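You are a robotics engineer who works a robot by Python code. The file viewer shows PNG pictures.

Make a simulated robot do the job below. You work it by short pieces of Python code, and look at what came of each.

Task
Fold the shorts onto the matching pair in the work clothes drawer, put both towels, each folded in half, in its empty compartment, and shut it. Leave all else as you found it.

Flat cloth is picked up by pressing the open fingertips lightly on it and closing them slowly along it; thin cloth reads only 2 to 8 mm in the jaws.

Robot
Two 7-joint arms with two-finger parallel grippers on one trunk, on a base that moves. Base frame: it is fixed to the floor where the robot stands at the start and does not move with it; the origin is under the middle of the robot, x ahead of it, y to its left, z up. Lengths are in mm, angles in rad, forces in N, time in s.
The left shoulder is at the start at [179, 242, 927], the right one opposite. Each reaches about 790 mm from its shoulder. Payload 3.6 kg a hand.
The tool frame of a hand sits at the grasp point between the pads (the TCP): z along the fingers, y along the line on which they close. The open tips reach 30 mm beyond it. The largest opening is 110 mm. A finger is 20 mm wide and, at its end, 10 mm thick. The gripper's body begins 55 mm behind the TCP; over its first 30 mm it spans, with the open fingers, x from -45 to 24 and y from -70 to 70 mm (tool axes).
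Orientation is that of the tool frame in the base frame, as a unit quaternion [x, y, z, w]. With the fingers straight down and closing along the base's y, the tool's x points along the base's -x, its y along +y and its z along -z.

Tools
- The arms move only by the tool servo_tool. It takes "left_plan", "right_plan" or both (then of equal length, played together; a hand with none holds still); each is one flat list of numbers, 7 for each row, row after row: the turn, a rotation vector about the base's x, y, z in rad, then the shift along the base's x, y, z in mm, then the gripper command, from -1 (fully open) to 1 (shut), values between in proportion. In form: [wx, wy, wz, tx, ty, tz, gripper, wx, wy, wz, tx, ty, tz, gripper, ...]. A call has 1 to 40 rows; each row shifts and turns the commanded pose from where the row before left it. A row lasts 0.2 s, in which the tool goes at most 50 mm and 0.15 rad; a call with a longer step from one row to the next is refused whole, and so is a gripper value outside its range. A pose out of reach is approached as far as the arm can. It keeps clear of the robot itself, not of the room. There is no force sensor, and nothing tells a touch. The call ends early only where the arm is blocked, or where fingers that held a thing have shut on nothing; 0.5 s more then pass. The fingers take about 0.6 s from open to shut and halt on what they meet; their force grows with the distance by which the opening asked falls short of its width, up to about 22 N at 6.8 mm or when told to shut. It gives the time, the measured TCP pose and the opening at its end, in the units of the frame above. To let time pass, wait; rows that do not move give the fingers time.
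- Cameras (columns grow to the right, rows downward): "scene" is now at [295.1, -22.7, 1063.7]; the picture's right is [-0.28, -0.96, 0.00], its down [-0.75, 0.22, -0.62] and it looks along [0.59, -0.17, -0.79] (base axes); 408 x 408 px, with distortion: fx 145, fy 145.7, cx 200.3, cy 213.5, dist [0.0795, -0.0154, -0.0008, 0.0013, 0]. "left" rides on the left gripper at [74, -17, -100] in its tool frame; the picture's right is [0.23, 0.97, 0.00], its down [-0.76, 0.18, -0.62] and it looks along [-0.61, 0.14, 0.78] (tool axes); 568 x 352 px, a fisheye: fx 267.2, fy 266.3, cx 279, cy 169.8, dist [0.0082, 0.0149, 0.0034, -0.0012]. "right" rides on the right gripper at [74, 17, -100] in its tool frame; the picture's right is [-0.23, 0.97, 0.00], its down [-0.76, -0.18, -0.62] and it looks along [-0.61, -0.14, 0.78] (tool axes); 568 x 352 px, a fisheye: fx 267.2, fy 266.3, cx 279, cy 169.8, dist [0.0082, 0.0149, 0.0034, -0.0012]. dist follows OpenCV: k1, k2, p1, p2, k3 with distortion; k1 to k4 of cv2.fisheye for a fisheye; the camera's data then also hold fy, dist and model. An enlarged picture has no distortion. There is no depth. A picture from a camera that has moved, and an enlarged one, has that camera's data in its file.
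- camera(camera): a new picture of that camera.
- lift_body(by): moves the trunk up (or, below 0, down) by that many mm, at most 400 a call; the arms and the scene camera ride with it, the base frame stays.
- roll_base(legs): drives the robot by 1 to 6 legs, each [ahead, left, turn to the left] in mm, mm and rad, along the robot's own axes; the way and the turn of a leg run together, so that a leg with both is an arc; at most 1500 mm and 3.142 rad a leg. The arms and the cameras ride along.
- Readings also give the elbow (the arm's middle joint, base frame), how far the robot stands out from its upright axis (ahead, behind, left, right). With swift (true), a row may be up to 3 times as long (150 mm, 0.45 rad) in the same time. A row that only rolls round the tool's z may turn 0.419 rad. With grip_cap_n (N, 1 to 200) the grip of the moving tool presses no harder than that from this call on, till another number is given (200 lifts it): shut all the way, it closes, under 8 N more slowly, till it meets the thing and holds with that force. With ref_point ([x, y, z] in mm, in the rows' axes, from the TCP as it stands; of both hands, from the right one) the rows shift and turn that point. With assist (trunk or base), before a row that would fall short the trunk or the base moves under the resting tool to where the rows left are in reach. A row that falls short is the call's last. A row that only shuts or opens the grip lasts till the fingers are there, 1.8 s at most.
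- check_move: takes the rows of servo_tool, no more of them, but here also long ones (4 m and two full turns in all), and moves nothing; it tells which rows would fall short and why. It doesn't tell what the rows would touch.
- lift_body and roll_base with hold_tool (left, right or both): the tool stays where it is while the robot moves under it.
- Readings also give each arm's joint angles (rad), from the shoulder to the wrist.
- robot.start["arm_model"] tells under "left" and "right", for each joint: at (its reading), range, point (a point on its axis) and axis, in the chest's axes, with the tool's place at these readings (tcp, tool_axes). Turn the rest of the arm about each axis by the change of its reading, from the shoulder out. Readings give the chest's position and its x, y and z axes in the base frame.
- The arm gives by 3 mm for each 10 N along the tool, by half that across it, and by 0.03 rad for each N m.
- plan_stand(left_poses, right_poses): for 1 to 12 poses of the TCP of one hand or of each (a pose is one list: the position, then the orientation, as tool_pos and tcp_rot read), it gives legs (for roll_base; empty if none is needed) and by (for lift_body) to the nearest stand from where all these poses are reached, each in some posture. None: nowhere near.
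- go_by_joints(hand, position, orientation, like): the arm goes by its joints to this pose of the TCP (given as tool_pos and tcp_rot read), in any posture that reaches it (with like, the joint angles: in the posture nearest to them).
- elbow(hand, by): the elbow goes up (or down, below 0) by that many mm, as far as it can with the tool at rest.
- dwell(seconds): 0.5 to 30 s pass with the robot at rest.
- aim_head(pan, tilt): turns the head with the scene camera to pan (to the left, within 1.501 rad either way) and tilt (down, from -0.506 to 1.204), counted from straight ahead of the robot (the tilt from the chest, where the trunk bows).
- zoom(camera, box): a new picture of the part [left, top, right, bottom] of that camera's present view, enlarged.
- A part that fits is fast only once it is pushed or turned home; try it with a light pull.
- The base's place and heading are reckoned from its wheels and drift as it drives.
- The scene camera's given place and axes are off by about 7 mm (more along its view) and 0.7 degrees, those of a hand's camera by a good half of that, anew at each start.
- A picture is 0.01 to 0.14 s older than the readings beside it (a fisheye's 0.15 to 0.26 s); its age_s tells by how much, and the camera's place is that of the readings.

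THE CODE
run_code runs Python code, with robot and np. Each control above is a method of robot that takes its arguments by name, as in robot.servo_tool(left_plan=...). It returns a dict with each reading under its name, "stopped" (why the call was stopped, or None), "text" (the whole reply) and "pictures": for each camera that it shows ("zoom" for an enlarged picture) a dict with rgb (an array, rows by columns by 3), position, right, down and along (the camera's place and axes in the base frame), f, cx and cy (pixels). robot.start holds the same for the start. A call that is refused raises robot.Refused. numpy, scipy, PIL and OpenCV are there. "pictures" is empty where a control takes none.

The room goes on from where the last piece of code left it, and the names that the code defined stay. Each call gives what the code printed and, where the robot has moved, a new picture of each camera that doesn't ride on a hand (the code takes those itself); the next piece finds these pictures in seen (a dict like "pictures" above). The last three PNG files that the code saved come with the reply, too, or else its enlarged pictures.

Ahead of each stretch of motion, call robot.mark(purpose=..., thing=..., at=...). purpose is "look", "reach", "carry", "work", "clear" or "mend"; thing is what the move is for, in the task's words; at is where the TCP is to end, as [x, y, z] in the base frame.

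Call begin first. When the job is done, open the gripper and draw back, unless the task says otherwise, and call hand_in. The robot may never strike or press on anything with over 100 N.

Request:
begin()

```text
The code runs in /workdir/runs/start0.
clock: 0.0
left_tool_pos: [493.8, 65.4, 877.8]
left_tcp_rot: [0.002, 1.0, -0.002, 0.003]
left_gripper_width: 109.9
left_joint angles: [2.534, 0.449, -1.655, 1.95, 2.62, -1.854, 2.058]
left_elbow: [438.1, 351.0, 1066.1]
right_tool_pos: [462.6, -333.1, 925.0]
right_tcp_rot: [-0.002, 1.0, 0.0, -0.004]
right_gripper_width: 109.9
right_joint angles: [0.464, 2.323, 0.258, 2.086, 2.855, -1.681, 1.051]
right_elbow: [207.0, -464.1, 1146.1]
trunk travel left (down, up): [-50.0, 713.0]
robot x, y, heading: [-1.2, 2.0, 0.0]
stands out: [550.0, 270.0, 410.0, 540.0]
chest position: [161.8, -0.1, 936.0]
chest axes: [[0.8939, 0.0, -0.4482], [0.0, 1.0, 0.0001], [0.4482, -0.0001, 0.8939]]
head pan, tilt: [-0.284, 0.902]
at 0 s; pictures: scene
```

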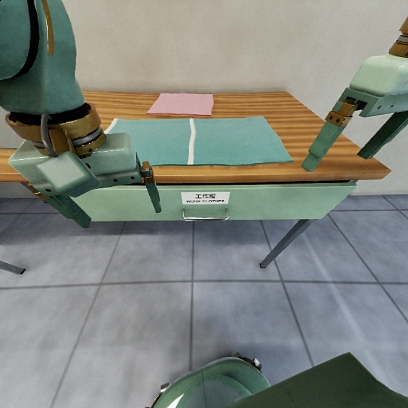

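```python
from PIL import Image
print(robot.start.keys())
print(robot.start['text'])
for k,v in robot.start.items():
    if k not in ('pictures','text'): print(k,v)
p=robot.start['pictures']['scene']
print({k:v for k,v in p.items() if k!='rgb'})
def sv(p,name,s=1):
    im=Image.fromarray(p['rgb'])
    if s!=1: im=im.resize((int(im.width*s),int(im.height*s)),Image.LANCZOS)
    im.save(name)
sv(robot.camera(camera='scene')['pictures']['scene'],'s.png',2.5)
sv(robot.camera(camera='left')['pictures']['left'],'l.png',2)
sv(robot.camera(camera='right')['pictures']['right'],'r.png',2)
```

```text
dict_keys(['stopped', 'text', 'clock', 'left_tool_pos', 'left_tcp_rot', 'left_gripper_width', 'left_joint angles', 'left_elbow', 'right_tool_pos', 'right_tcp_rot', 'right_gripper_width', 'right_joint angles', 'right_elbow', 'trunk travel left (down, up)', 'robot x, y, heading', 'stands out', 'chest position', 'chest axes', 'head pan, tilt', 'pictures', 'arm_model'])
clock: 0.0
left_tool_pos: [493.8, 65.4, 877.8]
left_tcp_rot: [0.002, 1.0, -0.002, 0.003]
left_gripper_width: 109.9
left_joint angles: [2.534, 0.449, -1.655, 1.95, 2.62, -1.854, 2.058]
left_elbow: [438.1, 351.0, 1066.1]
right_tool_pos: [462.6, -333.1, 925.0]
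right_tcp_rot: [-0.002, 1.0, 0.0, -0.004]
right_gripper_width: 109.9
right_joint angles: [0.464, 2.323, 0.258, 2.086, 2.855, -1.681, 1.051]
right_elbow: [207.0, -464.1, 1146.1]
trunk travel left (down, up): [-50.0, 713.0]
robot x, y, heading: [-1.2, 2.0, 0.0]
stands out: [550.0, 270.0, 410.0, 540.0]
chest position: [161.8, -0.1, 936.0]
chest axes: [[0.8939, 0.0, -0.4482], [0.0, 1.0, 0.0001], [0.4482, -0.0001, 0.8939]]
head pan, tilt: [-0.284, 0.902]
stopped None
clock 0.0
left_tool_pos [493.8, 65.4, 877.8]
left_tcp_rot [0.002, 1.0, -0.002, 0.003]
left_gripper_width 109.9
left_joint angles [2.534, 0.449, -1.655, 1.95, 2.62, -1.854, 2.058]
left_elbow [438.1, 351.0, 1066.1]
right_tool_pos [462.6, -333.1, 925.0]
right_tcp_rot [-0.002, 1.0, 0.0, -0.004]
right_gripper_width 109.9
right_joint angles [0.464, 2.323, 0.258, 2.086, 2.855, -1.681, 1.051]
right_elbow [207.0, -464.1, 1146.1]
trunk travel left (down, up) [-50.0, 713.0]
robot x, y, heading [-1.2, 2.0, 0.0]
stands out [550.0, 270.0, 410.0, 540.0]
chest position [161.8, -0.1, 936.0]
chest axes [[0.8939, 0.0, -0.4482], [0.0, 1.0, 0.0001], [0.4482, -0.0001, 0.8939]]
head pan, tilt [-0.284, 0.902]
arm_model {'left': {'at': [2.53335, 0.4482, -1.65492, 1.94988, 2.61939, -1.85337, 2.05862], 'range': [[-1.15192, 2.96706], [-0.40143, 2.56563], [-2.56563, 2.56563], [0.03491, 2.51327], [-2.86234, 2.86234], [-2.86234, 2.86234], [-3.00197, 3.00197]], 'point': [[19.2, 173.8, 0.0], [19.2, 241.8, 0.0], [67.3, 282.4, 69.3], [188.9, 350.8, 239.8], [215.7, 261.2, 264.2], [235.8, 66.4, 266.4], [260.7, 66.2, 217.4]], 'axis': [[0.0, -1.0, 0.0001], [-0.8211, 0.0001, 0.5707], [-0.5144, -0.4334, -0.74], [0.7975, 0.0756, -0.5986], [-0.1026, 0.9947, -0.0111], [-0.9067, 0.4104, 0.0978], [-0.4535, 0.0044, 0.8912]], 'slides': [False, False, False, False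, False, False, False], 'tcp': [322.0, 65.6, 97.0], 'tool_axes': [[-0.8912, 0.0031, -0.4535], [0.0047, 1.0, -0.0025], [0.4535, -0.0044, -0.8912]]}, 'right': {'at': [0.46391, 2.32321, 0.25796, 2.08549, 2.85623, -1.68075, 1.05139], 'range': [[-1.15192, 2.96706], [-0.40143, 2.56563], [-2.56563, 2.56563], [0.03491, 2.51327], [-2.86234, 2.86234], [-2.86234, 2.86234], [-3.00197, 3.00197]], 'point': [[19.2, -173.6, 0.0], [19.2, -241.6, 0.1], [-9.5, -309.9, 57.2], [-53.6, -464.3, 208.2], [26.4, -433.2, 252.7], [189.0, -333.1, 296.0], [213.3, -333.1, 246.7]], 'axis': [[0.0, -1.0, 0.0001], [-0.894, 0.0, -0.4481], [-0.3063, -0.73, 0.611], [-0.5443, 0.6609, 0.5167], [0.8306, 0.5111, 0.2213], [0.8964, -0.4275, -0.117], [0.4411, 0.0004, -0.8975]], 'slides': [False, False, False, False, False, False, False], 'tcp': [272.8, -333.0, 125.5], 'tool_axes': [[-0.8975, -0.0028, -0.4411], [-0.0027, 1.0, -0.0008], [0.4411, 0.0004, -0.8975]]}}
{'position': array([ 295.1,  -22.7, 1063.7]), 'right': array([-2.803e-01, -9.599e-01,  1.000e-04]), 'down': array([-0.7538,  0.22  , -0.6192]), 'along': array([ 0.5943, -0.1736, -0.7852]), 'f': 145.0, 'cx': 200.3, 'cy': 213.5, 'fy': 145.7, 'dist': array([ 0.0795, -0.0154, -0.0008,  0.0013,  0.    ]), 'model': 'radial', 'age_s': 0.036}
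at 0 s; pictures: s.png, l.png, r.png
```

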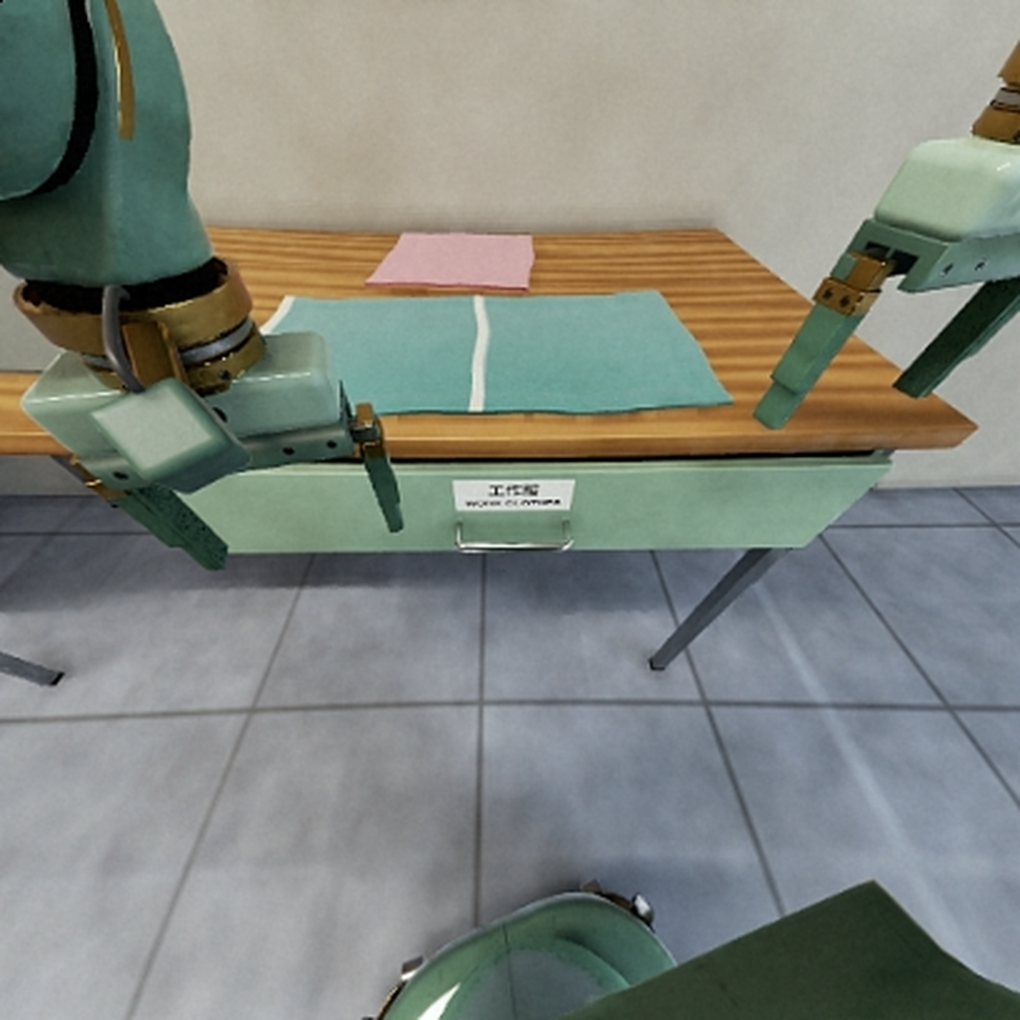

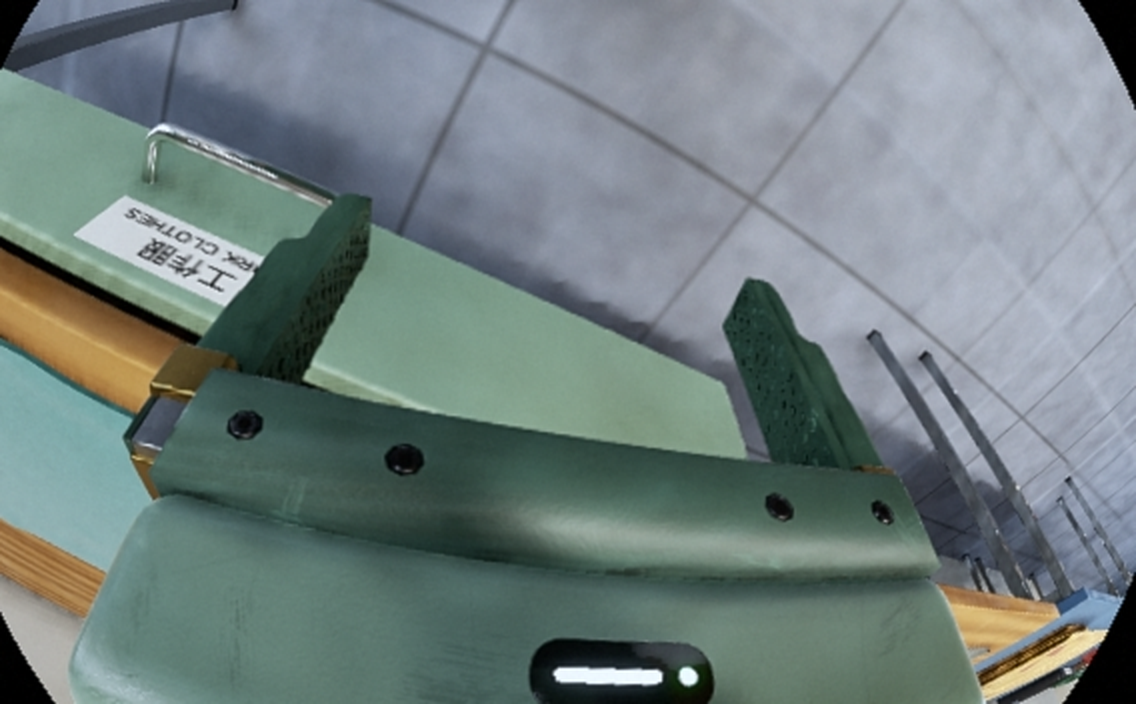

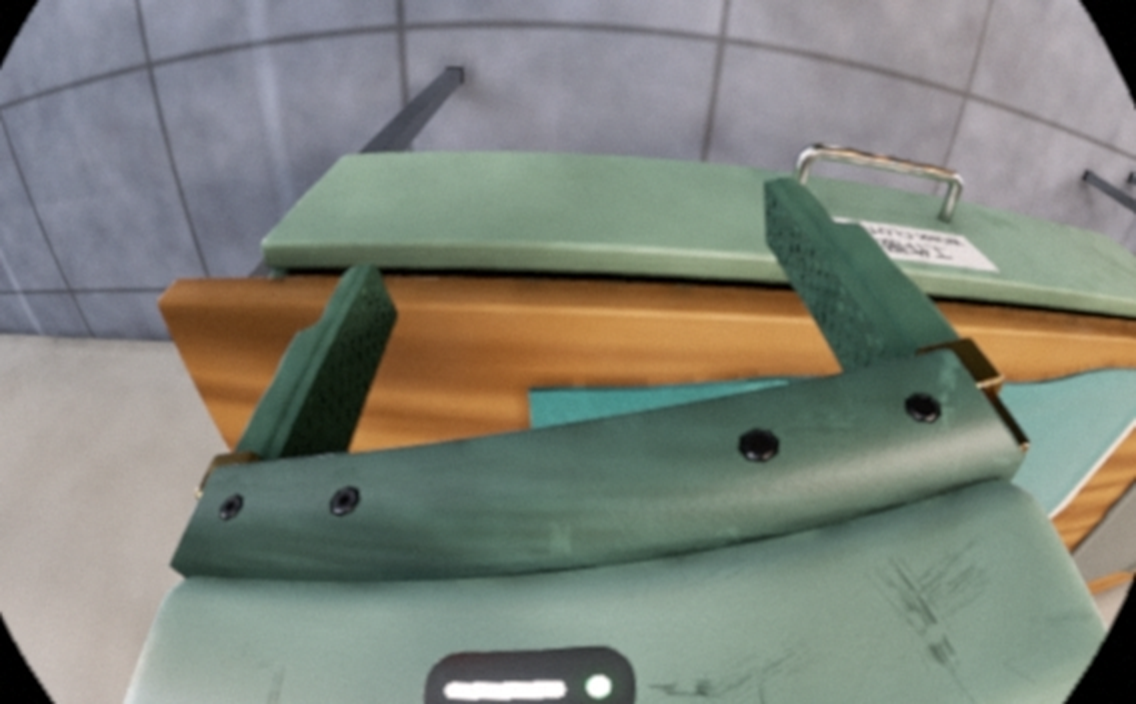

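```python
import cv2
from scipy.spatial.transform import Rotation as R
np.set_printoptions(precision=3,suppress=True,linewidth=160)
def Kof(p): return np.array([[p['f'],0,p['cx']],[0,p.get('fy',p['f']),p['cy']],[0,0,1.]])
def ray(p,uv):
    uv=np.array(uv,float).reshape(-1,1,2)
    m=p.get('model')
    if m is None or 'dist' not in p: n=(uv[:,0]-[p['cx'],p['cy']])/[p['f'],p.get('fy',p['f'])]
    elif 'fish' in m: n=cv2.fisheye.undistortPoints(uv,Kof(p),np.array(p['dist'],float))[:,0]
    else: n=cv2.undistortPointsIter(uv,Kof(p),np.array(p['dist'],float),None,None,(3,100,1e-9))[:,0]
    d=n[:,:1]*p['right']+n[:,1:]*p['down']+p['along']
    return d/np.linalg.norm(d,axis=1,keepdims=True)
def onz(p,uv,z):
    d=ray(p,uv); t=(z-p['position'][2])/d[:,2]
    return p['position']+d*t[:,None]
def proj(p,X):
    X=np.array(X,float).reshape(-1,3)-p['position']
    c=np.stack([X@p['right'],X@p['down'],X@p['along']],1)
    m=p.get('model')
    if m is None or 'dist' not in p: return c[:,:2]/c[:,2:]*[p['f'],p.get('fy',p['f'])]+[p['cx'],p['cy']]
    if 'fish' in m:
        r=np.hypot(c[:,0],c[:,1]); th=np.arctan2(r,c[:,2]); k=p['dist']
        td=th*(1+k[0]*th**2+k[1]*th**4+k[2]*th**6+k[3]*th**8)
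        return c[:,:2]/np.maximum(r,1e-9)[:,None]*td[:,None]*[p['f'],p['fy']]+[p['cx'],p['cy']]
    return cv2.projectPoints(c,np.zeros(3),np.zeros(3),Kof(p),np.array(p['dist'],float))[0][:,0]
def tri(obs):
    A=np.zeros((3,3));b=np.zeros(3);L=[]
    for p,uv in obs:
        d=ray(p,uv)[0];M=np.eye(3)-np.outer(d,d);A+=M;b+=M@p['position'];L.append((M,p['position']))
    X=np.linalg.solve(A,b)
    return X,[float(np.linalg.norm(M@(X-o))) for M,o in L]
def cam(c): return robot.camera(camera=c)['pictures'][c]
def zm(c,box): return robot.zoom(camera=c,box=box)['pictures']['zoom']
S0=cam('scene');L0=cam('left');R0=cam('right')
print({k:v for k,v in L0.items() if k!='rgb'})
Z1=zm('scene',[90,70,250,230]);Z2=zm('scene',[240,70,400,230]);Z3=zm('scene',[0,60,160,220])
print({k:v for k,v in Z1.items() if k!='rgb'},Z1['rgb'].shape)
sv(Z1,'a.png',2);sv(Z2,'b.png',2);sv(Z3,'c.png',2)
```

```text
{'position': array([419.3,  48.7, 976.8]), 'right': array([-0.226,  0.974, -0.003]), 'down': array([0.758, 0.178, 0.627]), 'along': array([ 0.611,  0.139, -0.779]), 'f': 267.2, 'cx': 279.0, 'cy': 169.8, 'fy': 266.3, 'dist': array([ 0.008,  0.015,  0.003, -0.001]), 'model': 'fisheye', 'age_s': 0.203}
{'position': array([ 295.1,  -22.7, 1063.7]), 'right': array([-0.28, -0.96,  0.  ]), 'down': array([-0.754,  0.22 , -0.619]), 'along': array([ 0.594, -0.174, -0.785]), 'f': 380.3, 'cx': 279.0, 'cy': 358.9, 'age_s': 0.036} (408, 408, 3)
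at 0 s; pictures: a.png, b.png, c.png
```

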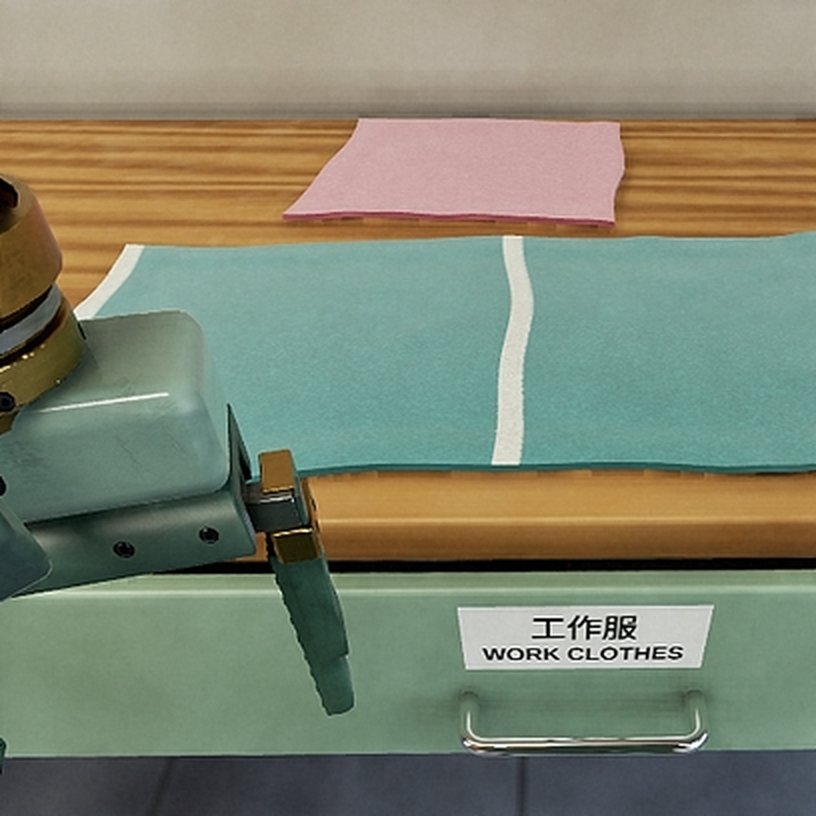

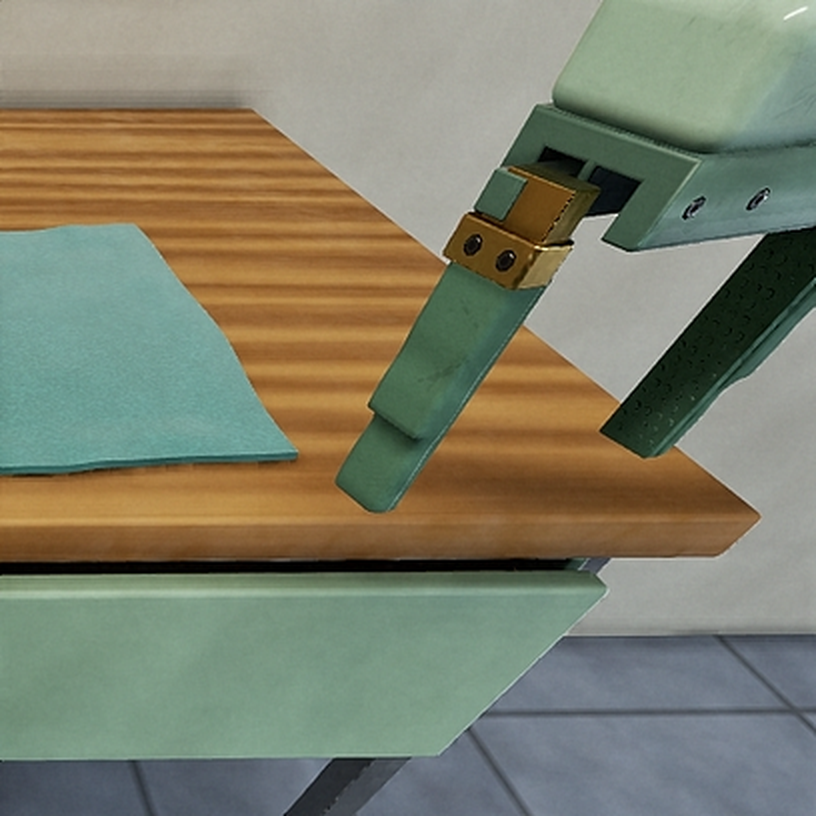

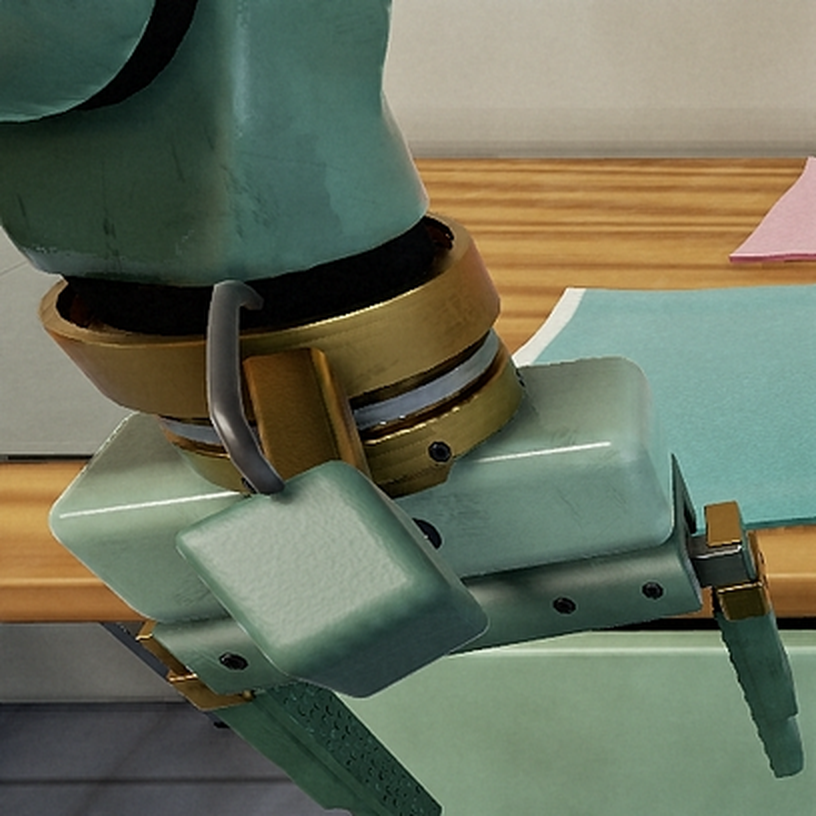

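```python
h=lambda *a:(np.array(a,float)-0.5)/2
T={
'labelTL':[(Z1,h(457,607)),(R0,h(998,270))],
'labelTR':[(Z1,h(714,605)),(L0,h(75,235))],
'labelBR':[(Z1,h(701,668)),(L0,h(127,196))],
'tabR top':[(Z2,h(760,516)),(R0,h(160,302))],
'tabR bot':[(Z2,h(719,556)),(R0,h(177,281))],
'drwTR':[(Z2,h(608,592)),(R0,h(262,243))],
'drwBR':[(Z2,h(440,755)),(R0,h(343,155))],
'towel':[(Z2,h(297,457)),(R0,h(530,390))],
'hRroot':[(Z1,h(693,697)),(L0,h(151,180))],
'hLroot':[(Z1,h(469,699)),(R0,h(946,218))],
'hRcorner':[(Z1,h(696,742)),(L0,h(158,133)),(R0,h(810,153))],
'hLcorner':[(Z1,h(472,744)),(R0,h(955,178))],
'leg foot':[(S0,(np.array([657,668])-.75)/2.5),(R0,h(455,73)),],
}
for k,v in T.items(): print(k,*tri(v))
```

```text
labelTL [591.233 -54.828 780.051] [4.762615724703349, 4.762615724703362]
labelTR [ 563.514 -189.089  777.664] [0.3018144222021599, 0.3018144222022202]
labelBR [ 564.584 -190.225  725.978] [0.8359157288161235, 0.835915728816197]
tabR top [ 469.279 -554.324  827.614] [1.4193540069309067, 1.4193540069309225]
tabR bot [ 471.085 -563.76   799.509] [1.3163921186437635, 1.3163921186437455]
drwTR [ 469.828 -497.357  792.008] [1.930288218364043, 1.9302882183641752]
drwBR [ 468.126 -498.595  652.853] [2.5189561482732814, 2.5189561482734733]
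towel [ 576.209 -372.76   824.607] [2.5380029509961917, 2.5380029509959923]
hRroot [ 564.345 -188.889  700.68 ] [1.4909189712725242, 1.490918971272465]
hLroot [587.413 -53.855 709.041] [4.38597813450796, 4.385978134507887]
hRcorner [ 525.646 -174.35   704.862] [1.2368348427175038, 4.624238953984187, 5.8441276372447435]
hLcorner [555.336 -48.734 706.912] [4.624225257190298, 4.624225257190249]
leg foot [ 505.341 -534.427   27.848] [2.5049389672801126, 2.5049389672799545]
at 0 s; pictures: none, as the robot has not moved
```

```python
def show(r):
    for k in ['stopped','clock','left_tool_pos','left_tcp_rot','left_gripper_width','left_joint angles','left_elbow','right_tool_pos','right_tcp_rot','right_gripper_width','right_joint angles','right_elbow','trunk travel left (down, up)','robot x, y, heading','stands out','chest position','head pan, tilt']:
        if k in r: print(k,r[k])
    global ST
    ST=r
robot.mark(purpose='look',thing='shorts and towels on the table',at=[493.8,65.4,877.8])
r=robot.lift_body(by=300,hold_tool='both');print(r['text'])
r=robot.aim_head(pan=0.1,tilt=0.85);show(r)
S1=cam('scene');print({k:v for k,v in S1.items() if k!='rgb'})
sv(S1,'s.png',2.5)
```

```text
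clock: 4.9
left_tool_pos: [493.5, 65.3, 877.0]
left_tcp_rot: [-0.001, 1.0, -0.002, 0.002]
left_gripper_width: 109.9
left_joint angles: [1.508, 0.279, -1.866, 1.398, 1.866, -1.424, 1.574]
left_elbow: [360.0, 301.1, 1173.0]
right_tool_pos: [462.7, -333.4, 924.3]
right_tcp_rot: [-0.001, 1.0, 0.0, -0.005]
right_gripper_width: 109.9
right_joint angles: [-0.993, 2.429, 0.426, 1.737, 2.147, -0.873, 0.885]
right_elbow: [288.0, -435.9, 1320.0]
trunk travel left (down, up): [-350.0, 413.0]
robot x, y, heading: [-1.2, 2.0, 0.0]
stands out: [540.0, 270.0, 370.0, 510.0]
chest position: [39.1, -0.1, 1235.6]
chest axes: [[0.9942, 0.0, -0.1076], [0.0, 1.0, 0.0001], [0.1076, -0.0001, 0.9942]]
head pan, tilt: [-0.284, 0.902]
stopped None
clock 6.2
left_tool_pos [493.6, 65.7, 877.5]
left_tcp_rot [-0.001, 1.0, -0.002, 0.002]
left_gripper_width 109.9
left_joint angles [1.51, 0.281, -1.868, 1.401, 1.866, -1.426, 1.578]
left_elbow [360.0, 301.1, 1173.0]
right_tool_pos [462.5, -333.6, 924.7]
right_tcp_rot [-0.001, 1.0, 0.0, -0.004]
right_gripper_width 109.9
right_joint angles [-0.991, 2.429, 0.426, 1.738, 2.147, -0.874, 0.887]
right_elbow [288.1, -436.9, 1321.0]
trunk travel left (down, up) [-350.0, 413.0]
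robot x, y, heading [-1.2, 2.0, 0.0]
stands out [540.0, 270.0, 370.0, 510.0]
chest position [39.4, 0.0, 1235.5]
head pan, tilt [0.098, 0.852]
{'position': array([ 143.7,    8. , 1381.2]), 'right': array([ 0.098, -0.995, -0.   ]), 'down': array([-0.749, -0.074, -0.658]), 'along': array([ 0.655,  0.065, -0.753]), 'f': 145.0, 'cx': 200.3, 'cy': 213.5, 'fy': 145.7, 'dist': array([ 0.08 , -0.015, -0.001,  0.001,  0.   ]), 'model': 'radial', 'age_s': 0.032}
at 6 s; pictures: scene, s.png
```

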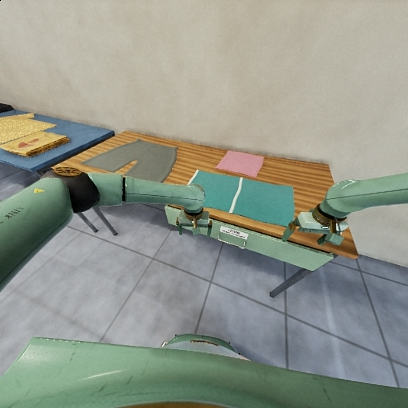

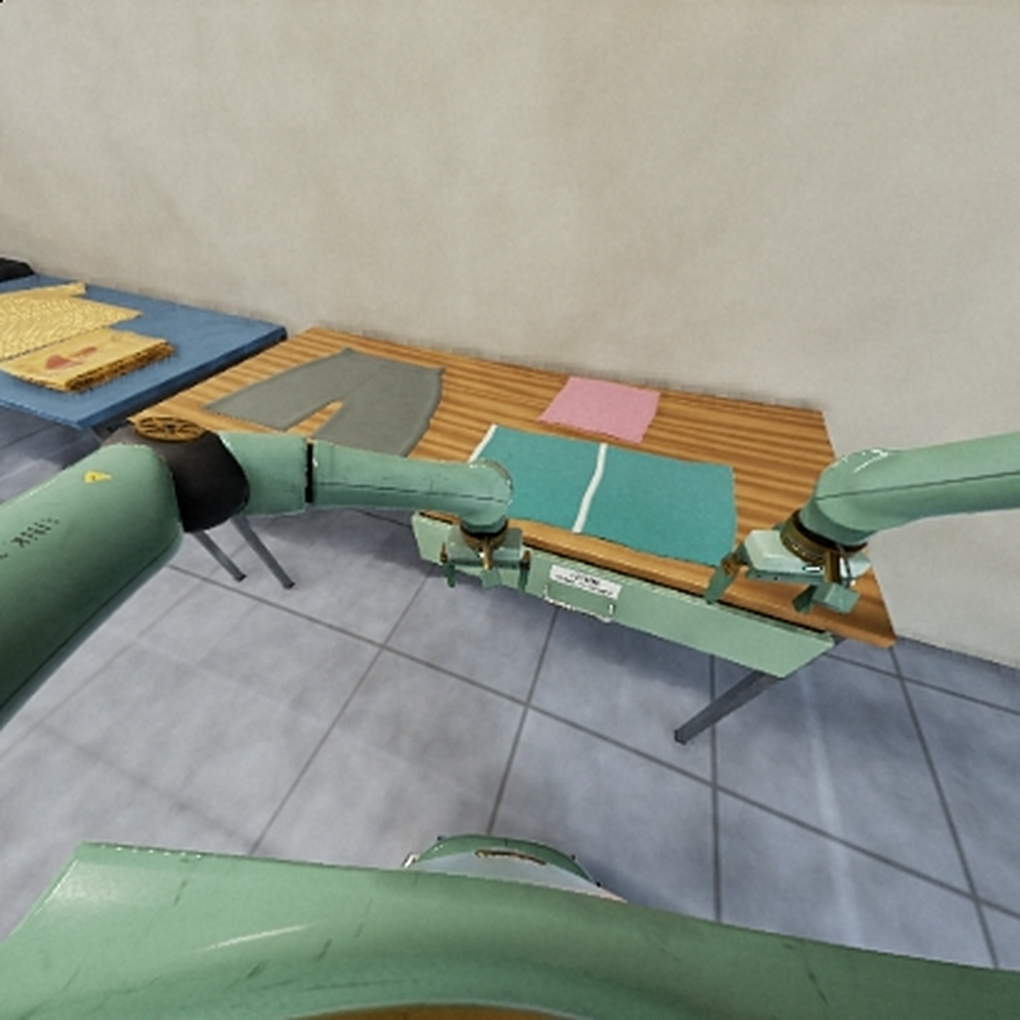

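```python
Za=zm('scene',[70,110,190,230]);Zb=zm('scene',[180,130,310,260]);Zc=zm('scene',[250,150,380,280])
sv(Za,'a.png',2.5);sv(Zb,'b.png',2.5);sv(Zc,'c.png',2.5)
```

```text
at 6 s; pictures: a.png, b.png, c.png
```

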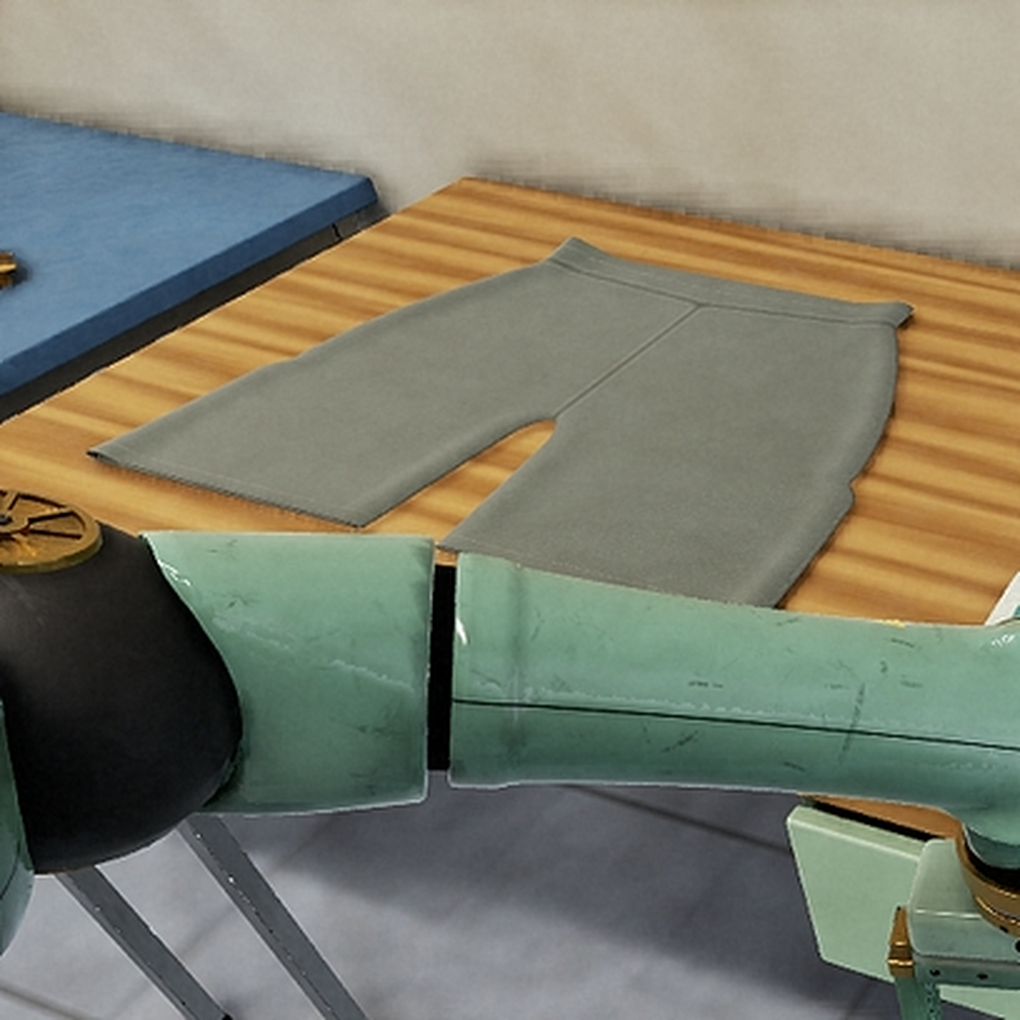

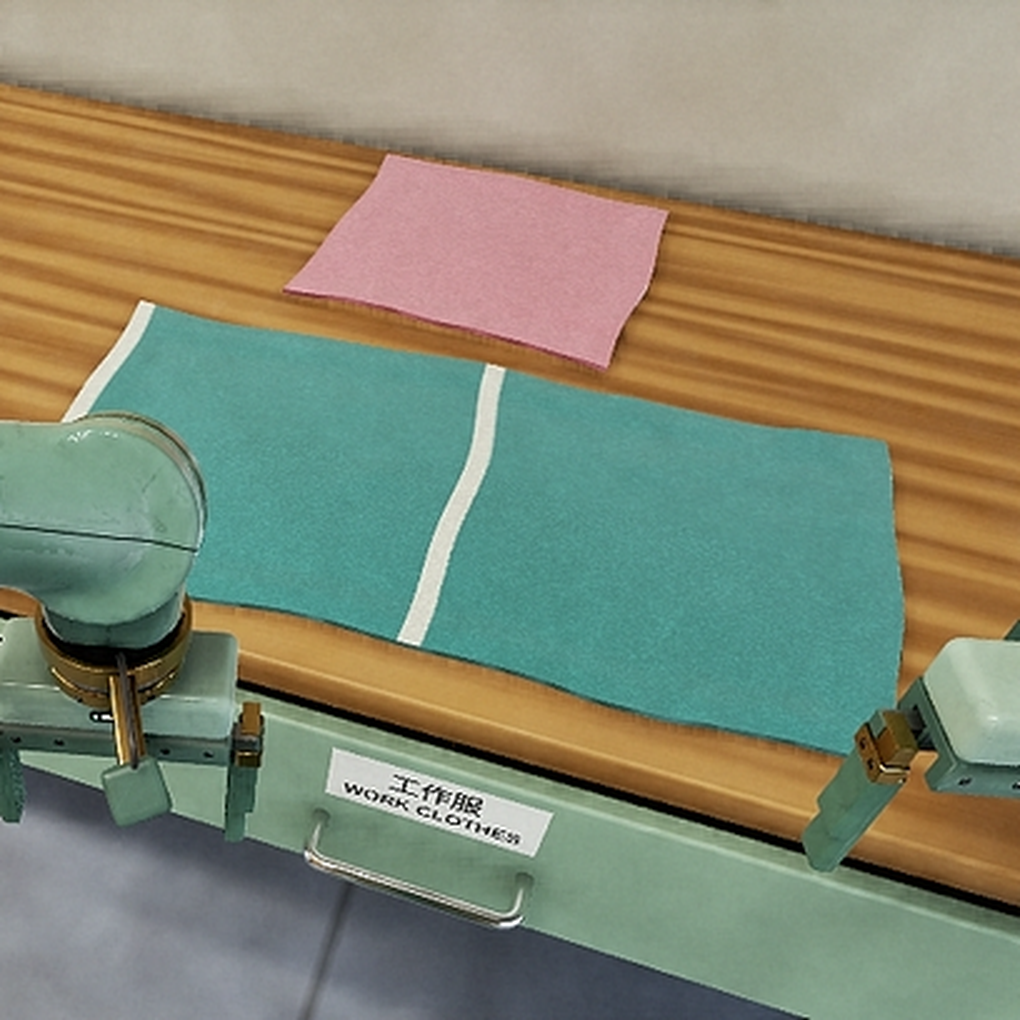

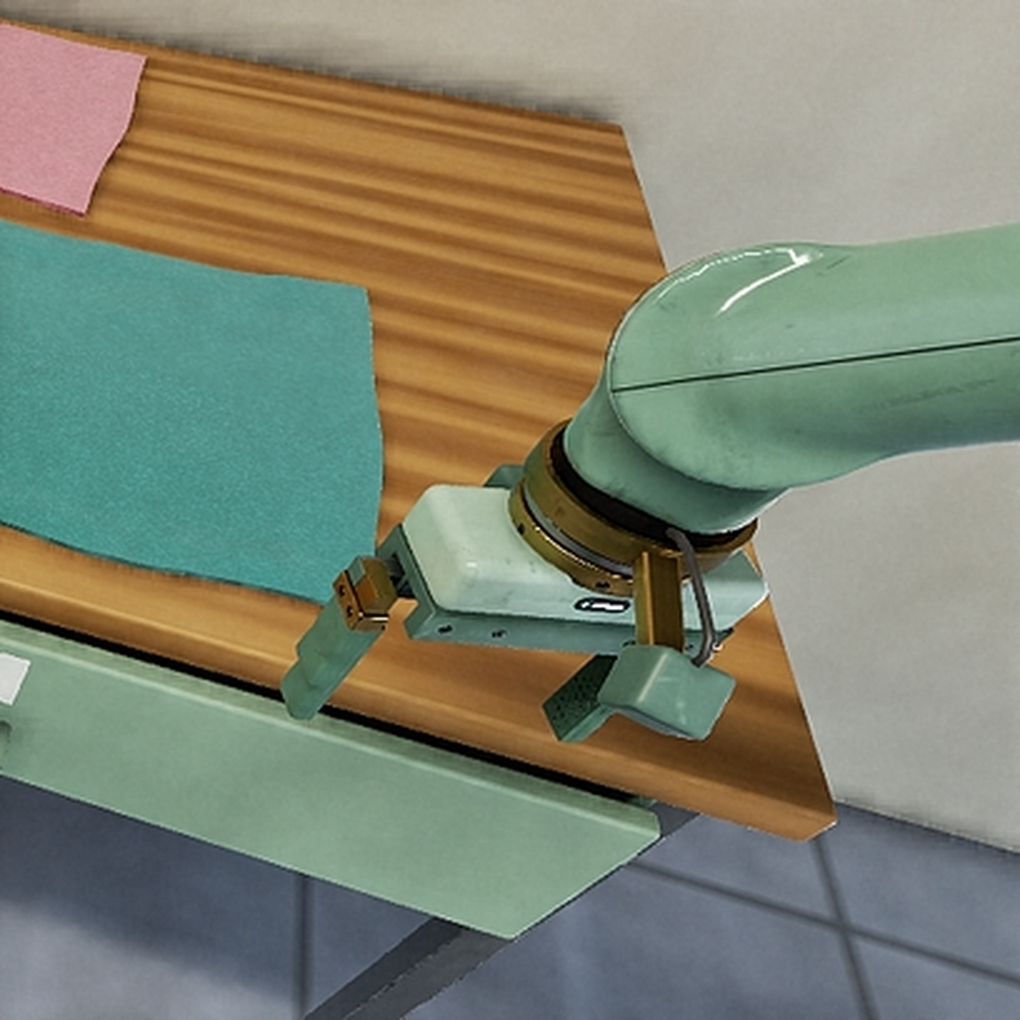

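```python
g=lambda *a:(np.array(a,float)-0.75)/2.5
T={
'labelTL':[(Z1,h(457,607)),(R0,h(998,270)),(Zb,g(333,748))],
'labelTR':[(Z1,h(714,605)),(L0,h(75,235)),(Zb,g(553,814))],
'labelBR':[(Z1,h(701,668)),(L0,h(127,196)),(Zb,g(534,857))],
'tabR top':[(Z2,h(760,516)),(R0,h(160,302)),(Zc,g(836,822))],
'tabR bot':[(Z2,h(719,556)),(R0,h(177,281)),(Zc,g(809,840))],
'tabR back':[(Z2,h(254,109)),(Zc,g(622,126))],
'drwTR':[(Z2,h(608,592)),(R0,h(262,243)),(Zc,g(660,838))],
'drwBR':[(Z2,h(440,755)),(R0,h(343,155)),(Zc,g(511,938))],
'teal BR':[(Z2,h(134,224)),(Zb,g(888,440))],
'teal BL':[(Z1,h(127,245)),(Zb,g(141,301))],
'stripe F':[(Z1,h(506,464)),(Zb,g(409,642))],
'stripe B':[(Z1,h(513,236)),(Zb,g(496,366))],
'pink FL':[(Z1,h(284,214)),(Zb,g(284,289))],
'pink FR':[(Z1,h(614,220)),(Zb,g(608,366))],
'pink BL':[(Z1,h(359,118)),(Zb,g(388,154))],
'pink BR':[(Z1,h(620,122)),(Zb,g(668,212))],
'hRroot':[(Z1,h(693,697)),(L0,h(151,180)),(Zb,g(525,879))],
'hLroot':[(Z1,h(469,699)),(R0,h(946,218)),(Zb,g(321,818))],
'hRcorner':[(Z1,h(696,742)),(L0,h(158,133)),(R0,h(810,153)),(Zb,g(512,919))],
'hLcorner':[(Z1,h(472,744)),(R0,h(955,178)),(Zb,g(312,858))],
}
P={}
for k,v in T.items():
    X,e=tri(v);P[k]=X;print(k,X,np.round(e,1))
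zt=824
for nm,p,pts in [('Za',Za,[(572,237),(913,307),(90,453),(362,525),(553,420),(440,546),(780,605),(467,177),(0,425),(1019,270)]),('Zb',Zb,[(0,85),(1019,257),(0,592)]),('Zc',Zc,[(836,822),(622,126),(0,572)])]:
    print(nm,onz(p,[g(*a) for a in pts],zt))
print(onz(Za,g(787,822),790), onz(Zc,g(660,838),790))
a=onz(Za,g(467,177),zt)[0]-onz(Zc,g(622,126),zt)[0];print(np.arctan2(-a[0],a[1]),np.linalg.norm(a))
a=onz(Za,g(787,822),790)[0]-onz(Zc,g(660,838),790)[0];print(np.arctan2(-a[0],a[1]),np.linalg.norm(a))
```

```text
labelTL [593.295 -53.787 779.456] [3.7 5.9 2.4]
labelTR [ 561.639 -187.806  778.606] [0.5 1.3 1.7]
labelBR [ 562.426 -188.569  727.5  ] [0.4 1.9 1.9]
tabR top [ 473.653 -570.75   818.888] [2.8 3.7 3. ]
tabR bot [ 474.996 -576.934  792.587] [1.8 3.9 3.4]
tabR back [1162.846 -768.629  813.4  ] [0.4 0.4]
drwTR [ 471.212 -502.573  789.309] [2.4 2.8 2.8]
drwBR [ 468.334 -499.598  652.857] [2.7 2.6 1.5]
teal BR [ 898.292 -466.658  820.323] [0.6 0.6]
teal BL [1025.539  118.037  824.462] [0.9 0.9]
stripe F [647.795 -95.986 828.196] [0.4 0.4]
stripe B [ 958.623 -177.854  824.587] [0.6 0.6]
pink FL [1054.697   -4.337  825.414] [1.2 1.2]
pink FR [ 967.704 -267.145  824.578] [0.2 0.2]
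pink BL [1318.445  -99.985  823.389] [0.1 0.1]
pink BR [1225.724 -361.413  823.836] [0.4 0.4]
hRroot [ 562.9   -188.575  700.52 ] [0.5 2.8 2.6]
hLroot [588.416 -53.112 708.327] [4.  4.9 1.1]
hRcorner [ 525.807 -174.659  705.104] [1.1 4.4 6.1 1.1]
hLcorner [556.683 -47.855 706.269] [3.8 5.5 1.9]
Za [[1447.128  686.33   824.   ]
 [1326.398  305.458  824.   ]
 [1004.897  923.835  824.   ]
 [ 928.033  653.497  824.   ]
 [1092.19   567.191  824.   ]
 [ 907.365  582.144  824.   ]
 [ 861.616  309.518  824.   ]
 [1588.639  861.137  824.   ]
 [1039.049 1026.221  824.   ]
 [1415.404  216.43   824.   ]]
Zb [[1438.221  322.892  824.   ]
 [1174.186 -661.363  824.   ]
 [ 669.994  172.632  824.   ]]
Zc [[ 470.271 -569.336  824.   ]
 [1144.299 -753.985  824.   ]
 [ 591.387 -161.768  824.   ]]
[[684.389 263.861 790.   ]] [[ 471.266 -505.614  790.   ]]
-0.26847026760304205 1675.128497814088
-0.2701988737492012 798.4442699532522
at 6 s; pictures: none, as the robot has not moved
```

```python
TH=-0.27; T0=np.zeros(3)
def Rz(a): return R.from_rotvec([0,0,a])
def W(p): return Rz(TH).apply(np.array(p,float))+T0     # table frame -> base frame
def U(p): return Rz(-TH).apply(np.array(p,float)-T0)    # base frame -> table frame
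def leg_to(u,v,dth=0.,frm=None):
    x,y,hd=frm if frm is not None else ST['robot x, y, heading']
    d=Rz(-hd).apply(W([u,v,0])-[x,y,0])[:2]; ph=TH+dth-hd
    if abs(ph)>1e-4:
        V=np.array([[np.sin(ph),-(1-np.cos(ph))],[1-np.cos(ph),np.sin(ph)]])/ph; d=np.linalg.solve(V,d)
    return [float(d[0]),float(d[1]),float(ph)]
def st(r):
    global ST
    ST=dict(ST);ST.update({k:v for k,v in r.items() if k!='pictures'})
    x,y,hd=ST['robot x, y, heading']
    print('t',ST['clock'],'stop',r.get('stopped'),'base',U([x,y,0])[:2],round(hd-TH,3),'chest',U(ST['chest position']))
    for hnd in('left','right'):
        Rt=Rz(-TH)*R.from_quat(ST[hnd+'_tcp_rot'])
        print(' ',hnd,U(ST[hnd+'_tool_pos']),'z',Rt.apply([0,0,1]),'y',Rt.apply([0,1,0]),'w',ST[hnd+'_gripper_width'],'q',np.array(ST[hnd+'_joint angles']),'el',U(ST[hnd+'_elbow']).round())
    return r
lg=leg_to(-130,230);print(lg)
robot.mark(purpose='reach',thing='work clothes drawer handle',at=W([537,37,712]).tolist())
r=st(robot.roll_base(legs=[lg]))
r=st(robot.lift_body(by=-100))
r=st(robot.aim_head(pan=-0.1,tilt=0.85))
S2=cam('scene');sv(S2,'s.png',2.5)
```

```text
[-96.69658765796277, 244.3252141771391, -0.27]
t 8.9 stop None base [-129.56  238.69] 0.009 chest [ -90.769  236.871 1235.3  ]
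  left [362.888 305.772 877.6  ] z [ 0.003 -0.004 -1.   ] y [-0.009  1.    -0.004] w 109.9 q [ 1.51   0.281 -1.868  1.403  1.866 -1.426  1.578] el [ 228.  540. 1173.]
  right [334.45  -93.478 925.   ] z [-0.01   0.001 -1.   ] y [-0.007  1.     0.001] w 109.9 q [-0.99   2.429  0.426  1.74   2.147 -0.874  0.887] el [ 160. -197. 1321.]
t 10.6 stop None base [-129.533  238.593] 0.009 chest [ -59.679  237.382 1136.1  ]
  left [361.967 305.724 778.7  ] z [ 0.005 -0.003 -1.   ] y [-0.009  1.    -0.003] w 109.9 q [ 1.508  0.349 -1.742  1.56   1.777 -1.559  1.728] el [ 249.  561. 1049.]
  right [333.47  -94.061 825.9  ] z [-0.008  0.003 -1.   ] y [-0.007  1.     0.003] w 109.9 q [-0.805  2.442  0.297  1.88   2.08  -0.761  0.927] el [ 184. -197. 1240.]
t 11.8 stop None base [-129.533  238.593] 0.009 chest [ -58.855  237.402 1135.9  ]
  left [362.599 305.692 777.9  ] z [ 0.003 -0.004 -1.   ] y [-0.009  1.    -0.004] w 109.9 q [ 1.508  0.347 -1.744  1.559  1.777 -1.559  1.726] el [ 249.  561. 1049.]
  right [334.338 -93.821 825.1  ] z [-0.01   0.003 -1.   ] y [-0.009  1.     0.003] w 109.9 q [-0.806  2.443  0.297  1.878  2.08  -0.761  0.927] el [ 184. -197. 1240.]
at 12 s; pictures: scene, s.png
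```

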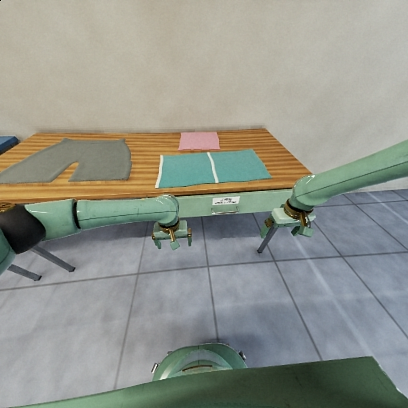

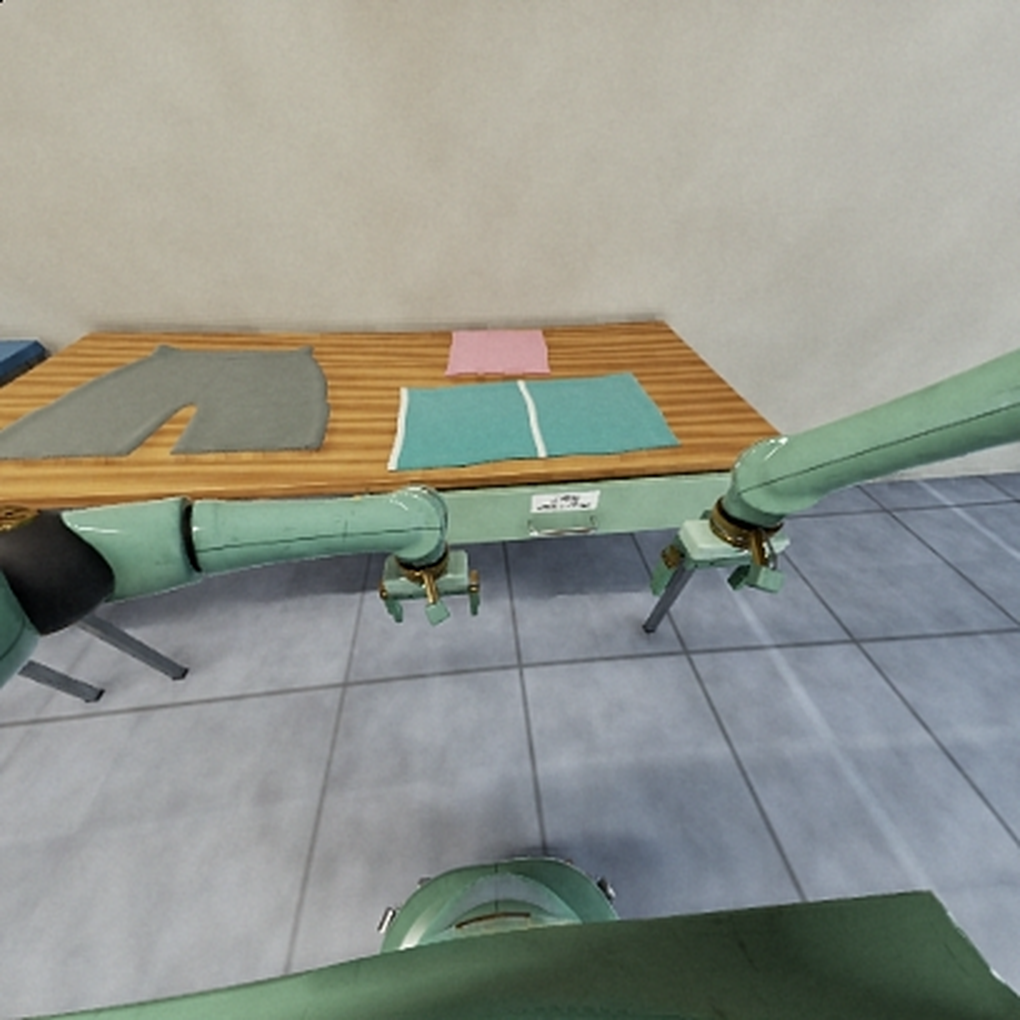

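```python
def ortho(ps,z,ur,vr,name=None,s=1.0,grid=100,marks=()):
    # picture: up = +u, left = +v
    if isinstance(ps,dict): ps=[ps]
    us=ur[1]-(np.arange(int((ur[1]-ur[0])*s))+.5)/s; vs=vr[1]-(np.arange(int((vr[1]-vr[0])*s))+.5)/s
    G=np.stack(np.meshgrid(us,vs,indexing='ij'),-1).reshape(-1,2)
    X=W(np.c_[G,np.full(len(G),z)])
    out=np.zeros((len(us),len(vs),3),np.uint8)
    for p in ps:
        uv=proj(p,X).reshape(len(us),len(vs),2).astype(np.float32)
        im=cv2.remap(np.ascontiguousarray(p['rgb']),uv[...,0],uv[...,1],cv2.INTER_CUBIC)
        H,Wd=p['rgb'].shape[:2]
        ok=(uv[...,0]>=1)&(uv[...,0]<=Wd-2)&(uv[...,1]>=1)&(uv[...,1]<=H-2)&(((X-p['position'])@p['along']).reshape(len(us),len(vs))>0)
        out[ok]=im[ok]
    raw=out.copy()
    if grid:
        ov=out.copy()
        for u in range(int(np.ceil(ur[0]/grid)*grid),int(ur[1]),grid):
            y=int((ur[1]-u)*s);cv2.line(ov,(0,y),(out.shape[1],y),(255,255,0),1);cv2.putText(out,str(u),(2,y-2),0,.45,(255,0,0),1);cv2.putText(ov,str(u),(2,y-2),0,.45,(255,0,0),1)
        for v in range(int(np.ceil(vr[0]/grid)*grid),int(vr[1]),grid):
            x=int((vr[1]-v)*s);cv2.line(ov,(x,0),(x,out.shape[0]),(255,255,0),1);cv2.putText(out,str(v),(x+2,12),0,.45,(255,0,0),1);cv2.putText(ov,str(v),(x+2,12),0,.45,(255,0,0),1)
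        out=cv2.addWeighted(out,.65,ov,.35,0)
    for m in marks: cv2.circle(out,(int((vr[1]-m[1])*s),int((ur[1]-m[0])*s)),4,(255,0,0),1)
    if name: Image.fromarray(out).save(name)
    return raw
def zooms(X,c='scene',n=(2,1),base=None,pad=4):
    # enlarged tiles covering the table-frame points X
    b=base or cam(c); uv=proj(b,W(X)); H,Wd=b['rgb'].shape[:2]
    lo=np.clip(uv.min(0)-pad,0,[Wd-1,H-1]);hi=np.clip(uv.max(0)+pad,0,[Wd-1,H-1]);out=[b]
    for i in range(n[0]):
        for j in range(n[1]):
            a=lo+(hi-lo)*[i/n[0],j/n[1]]-3;e=lo+(hi-lo)*[(i+1)/n[0],(j+1)/n[1]]+3
            out.append(zm(c,[int(max(a[0],0)),int(max(a[1],0)),int(min(e[0],Wd)),int(min(e[1],H))]))
    return out
def box(ur,vr,z): return [[u,v,z] for u in ur for v in vr]
ZS=zooms(box((600,1310),(-430,1260),824),n=(4,1))
ortho(ZS,824,(550,1350),(-480,1300),'o.png',s=.9)
Zh=zm('scene',[190,170,260,240]);sv(Zh,'a.png',2)
print(proj(Zh,[P['labelTL'],P['labelTR'],P['hRcorner'],P['hLcorner']])*2+.5)

RD=R.from_quat([0,1,0,0])
def ori(yaw=0,tilt=0,tdir=0):
    # fingers down, closing along v turned by yaw; then the tips lean by tilt toward the direction tdir (table frame, degrees)
    a=np.radians(tdir); ax=np.array([np.sin(a),-np.cos(a),0])
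    return R.from_rotvec(ax*np.radians(tilt))*Rz(np.radians(yaw))*RD
def pose(hnd): return U(ST[hnd+'_tool_pos']),Rz(-TH)*R.from_quat(ST[hnd+'_tcp_rot'])
def gcmd(w): return float(np.clip(1-2*w/110,-1,1))
def longrows(hnd,wps,gr=-1):
    p,r=pose(hnd);rows=[]
    for q,o in wps:
        rows+=list(Rz(TH).apply((o*r.inv()).as_rotvec()))+list(Rz(TH).apply(np.array(q)-p))+[gr];p,r=np.array(q,float),o
    return [float(x) for x in rows]
for yaw in(90,-90):
    o=ori(yaw,55,0);print(o.apply([0,0,1]),o.apply([1,0,0]))
    print(robot.check_move(right_plan=longrows('right',[([470,37,760],o),([538,37,714],o),([338,37,714],o),([138,37,714],o)]))['text'])
```

```text
[[295.924 325.237]
 [606.176 298.666]
 [588.219 476.718]
 [305.467 501.594]]
[ 0.819  0.    -0.574] [ 0. -1. -0.]
right hand would fall short: row 1, 2, 3, 4 (row 1: joint 1, 2 at its end (1 is at the shoulder); short by 89.0 mm and 0.803 rad; another posture of the arm reaches the last pose; with assist the robot looks for a place from which the rows are in reach)
[ 0.819 -0.    -0.574] [ 0.  1. -0.]
right hand would fall short: row 1, 2, 3, 4 (row 1: joint 1, 7 at its end (1 is at the shoulder); short by 78.0 mm and 0.698 rad; another posture of the arm reaches the last pose; with assist the robot looks for a place from which the rows are in reach)
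at 12 s; pictures: scene, o.png, a.png
```

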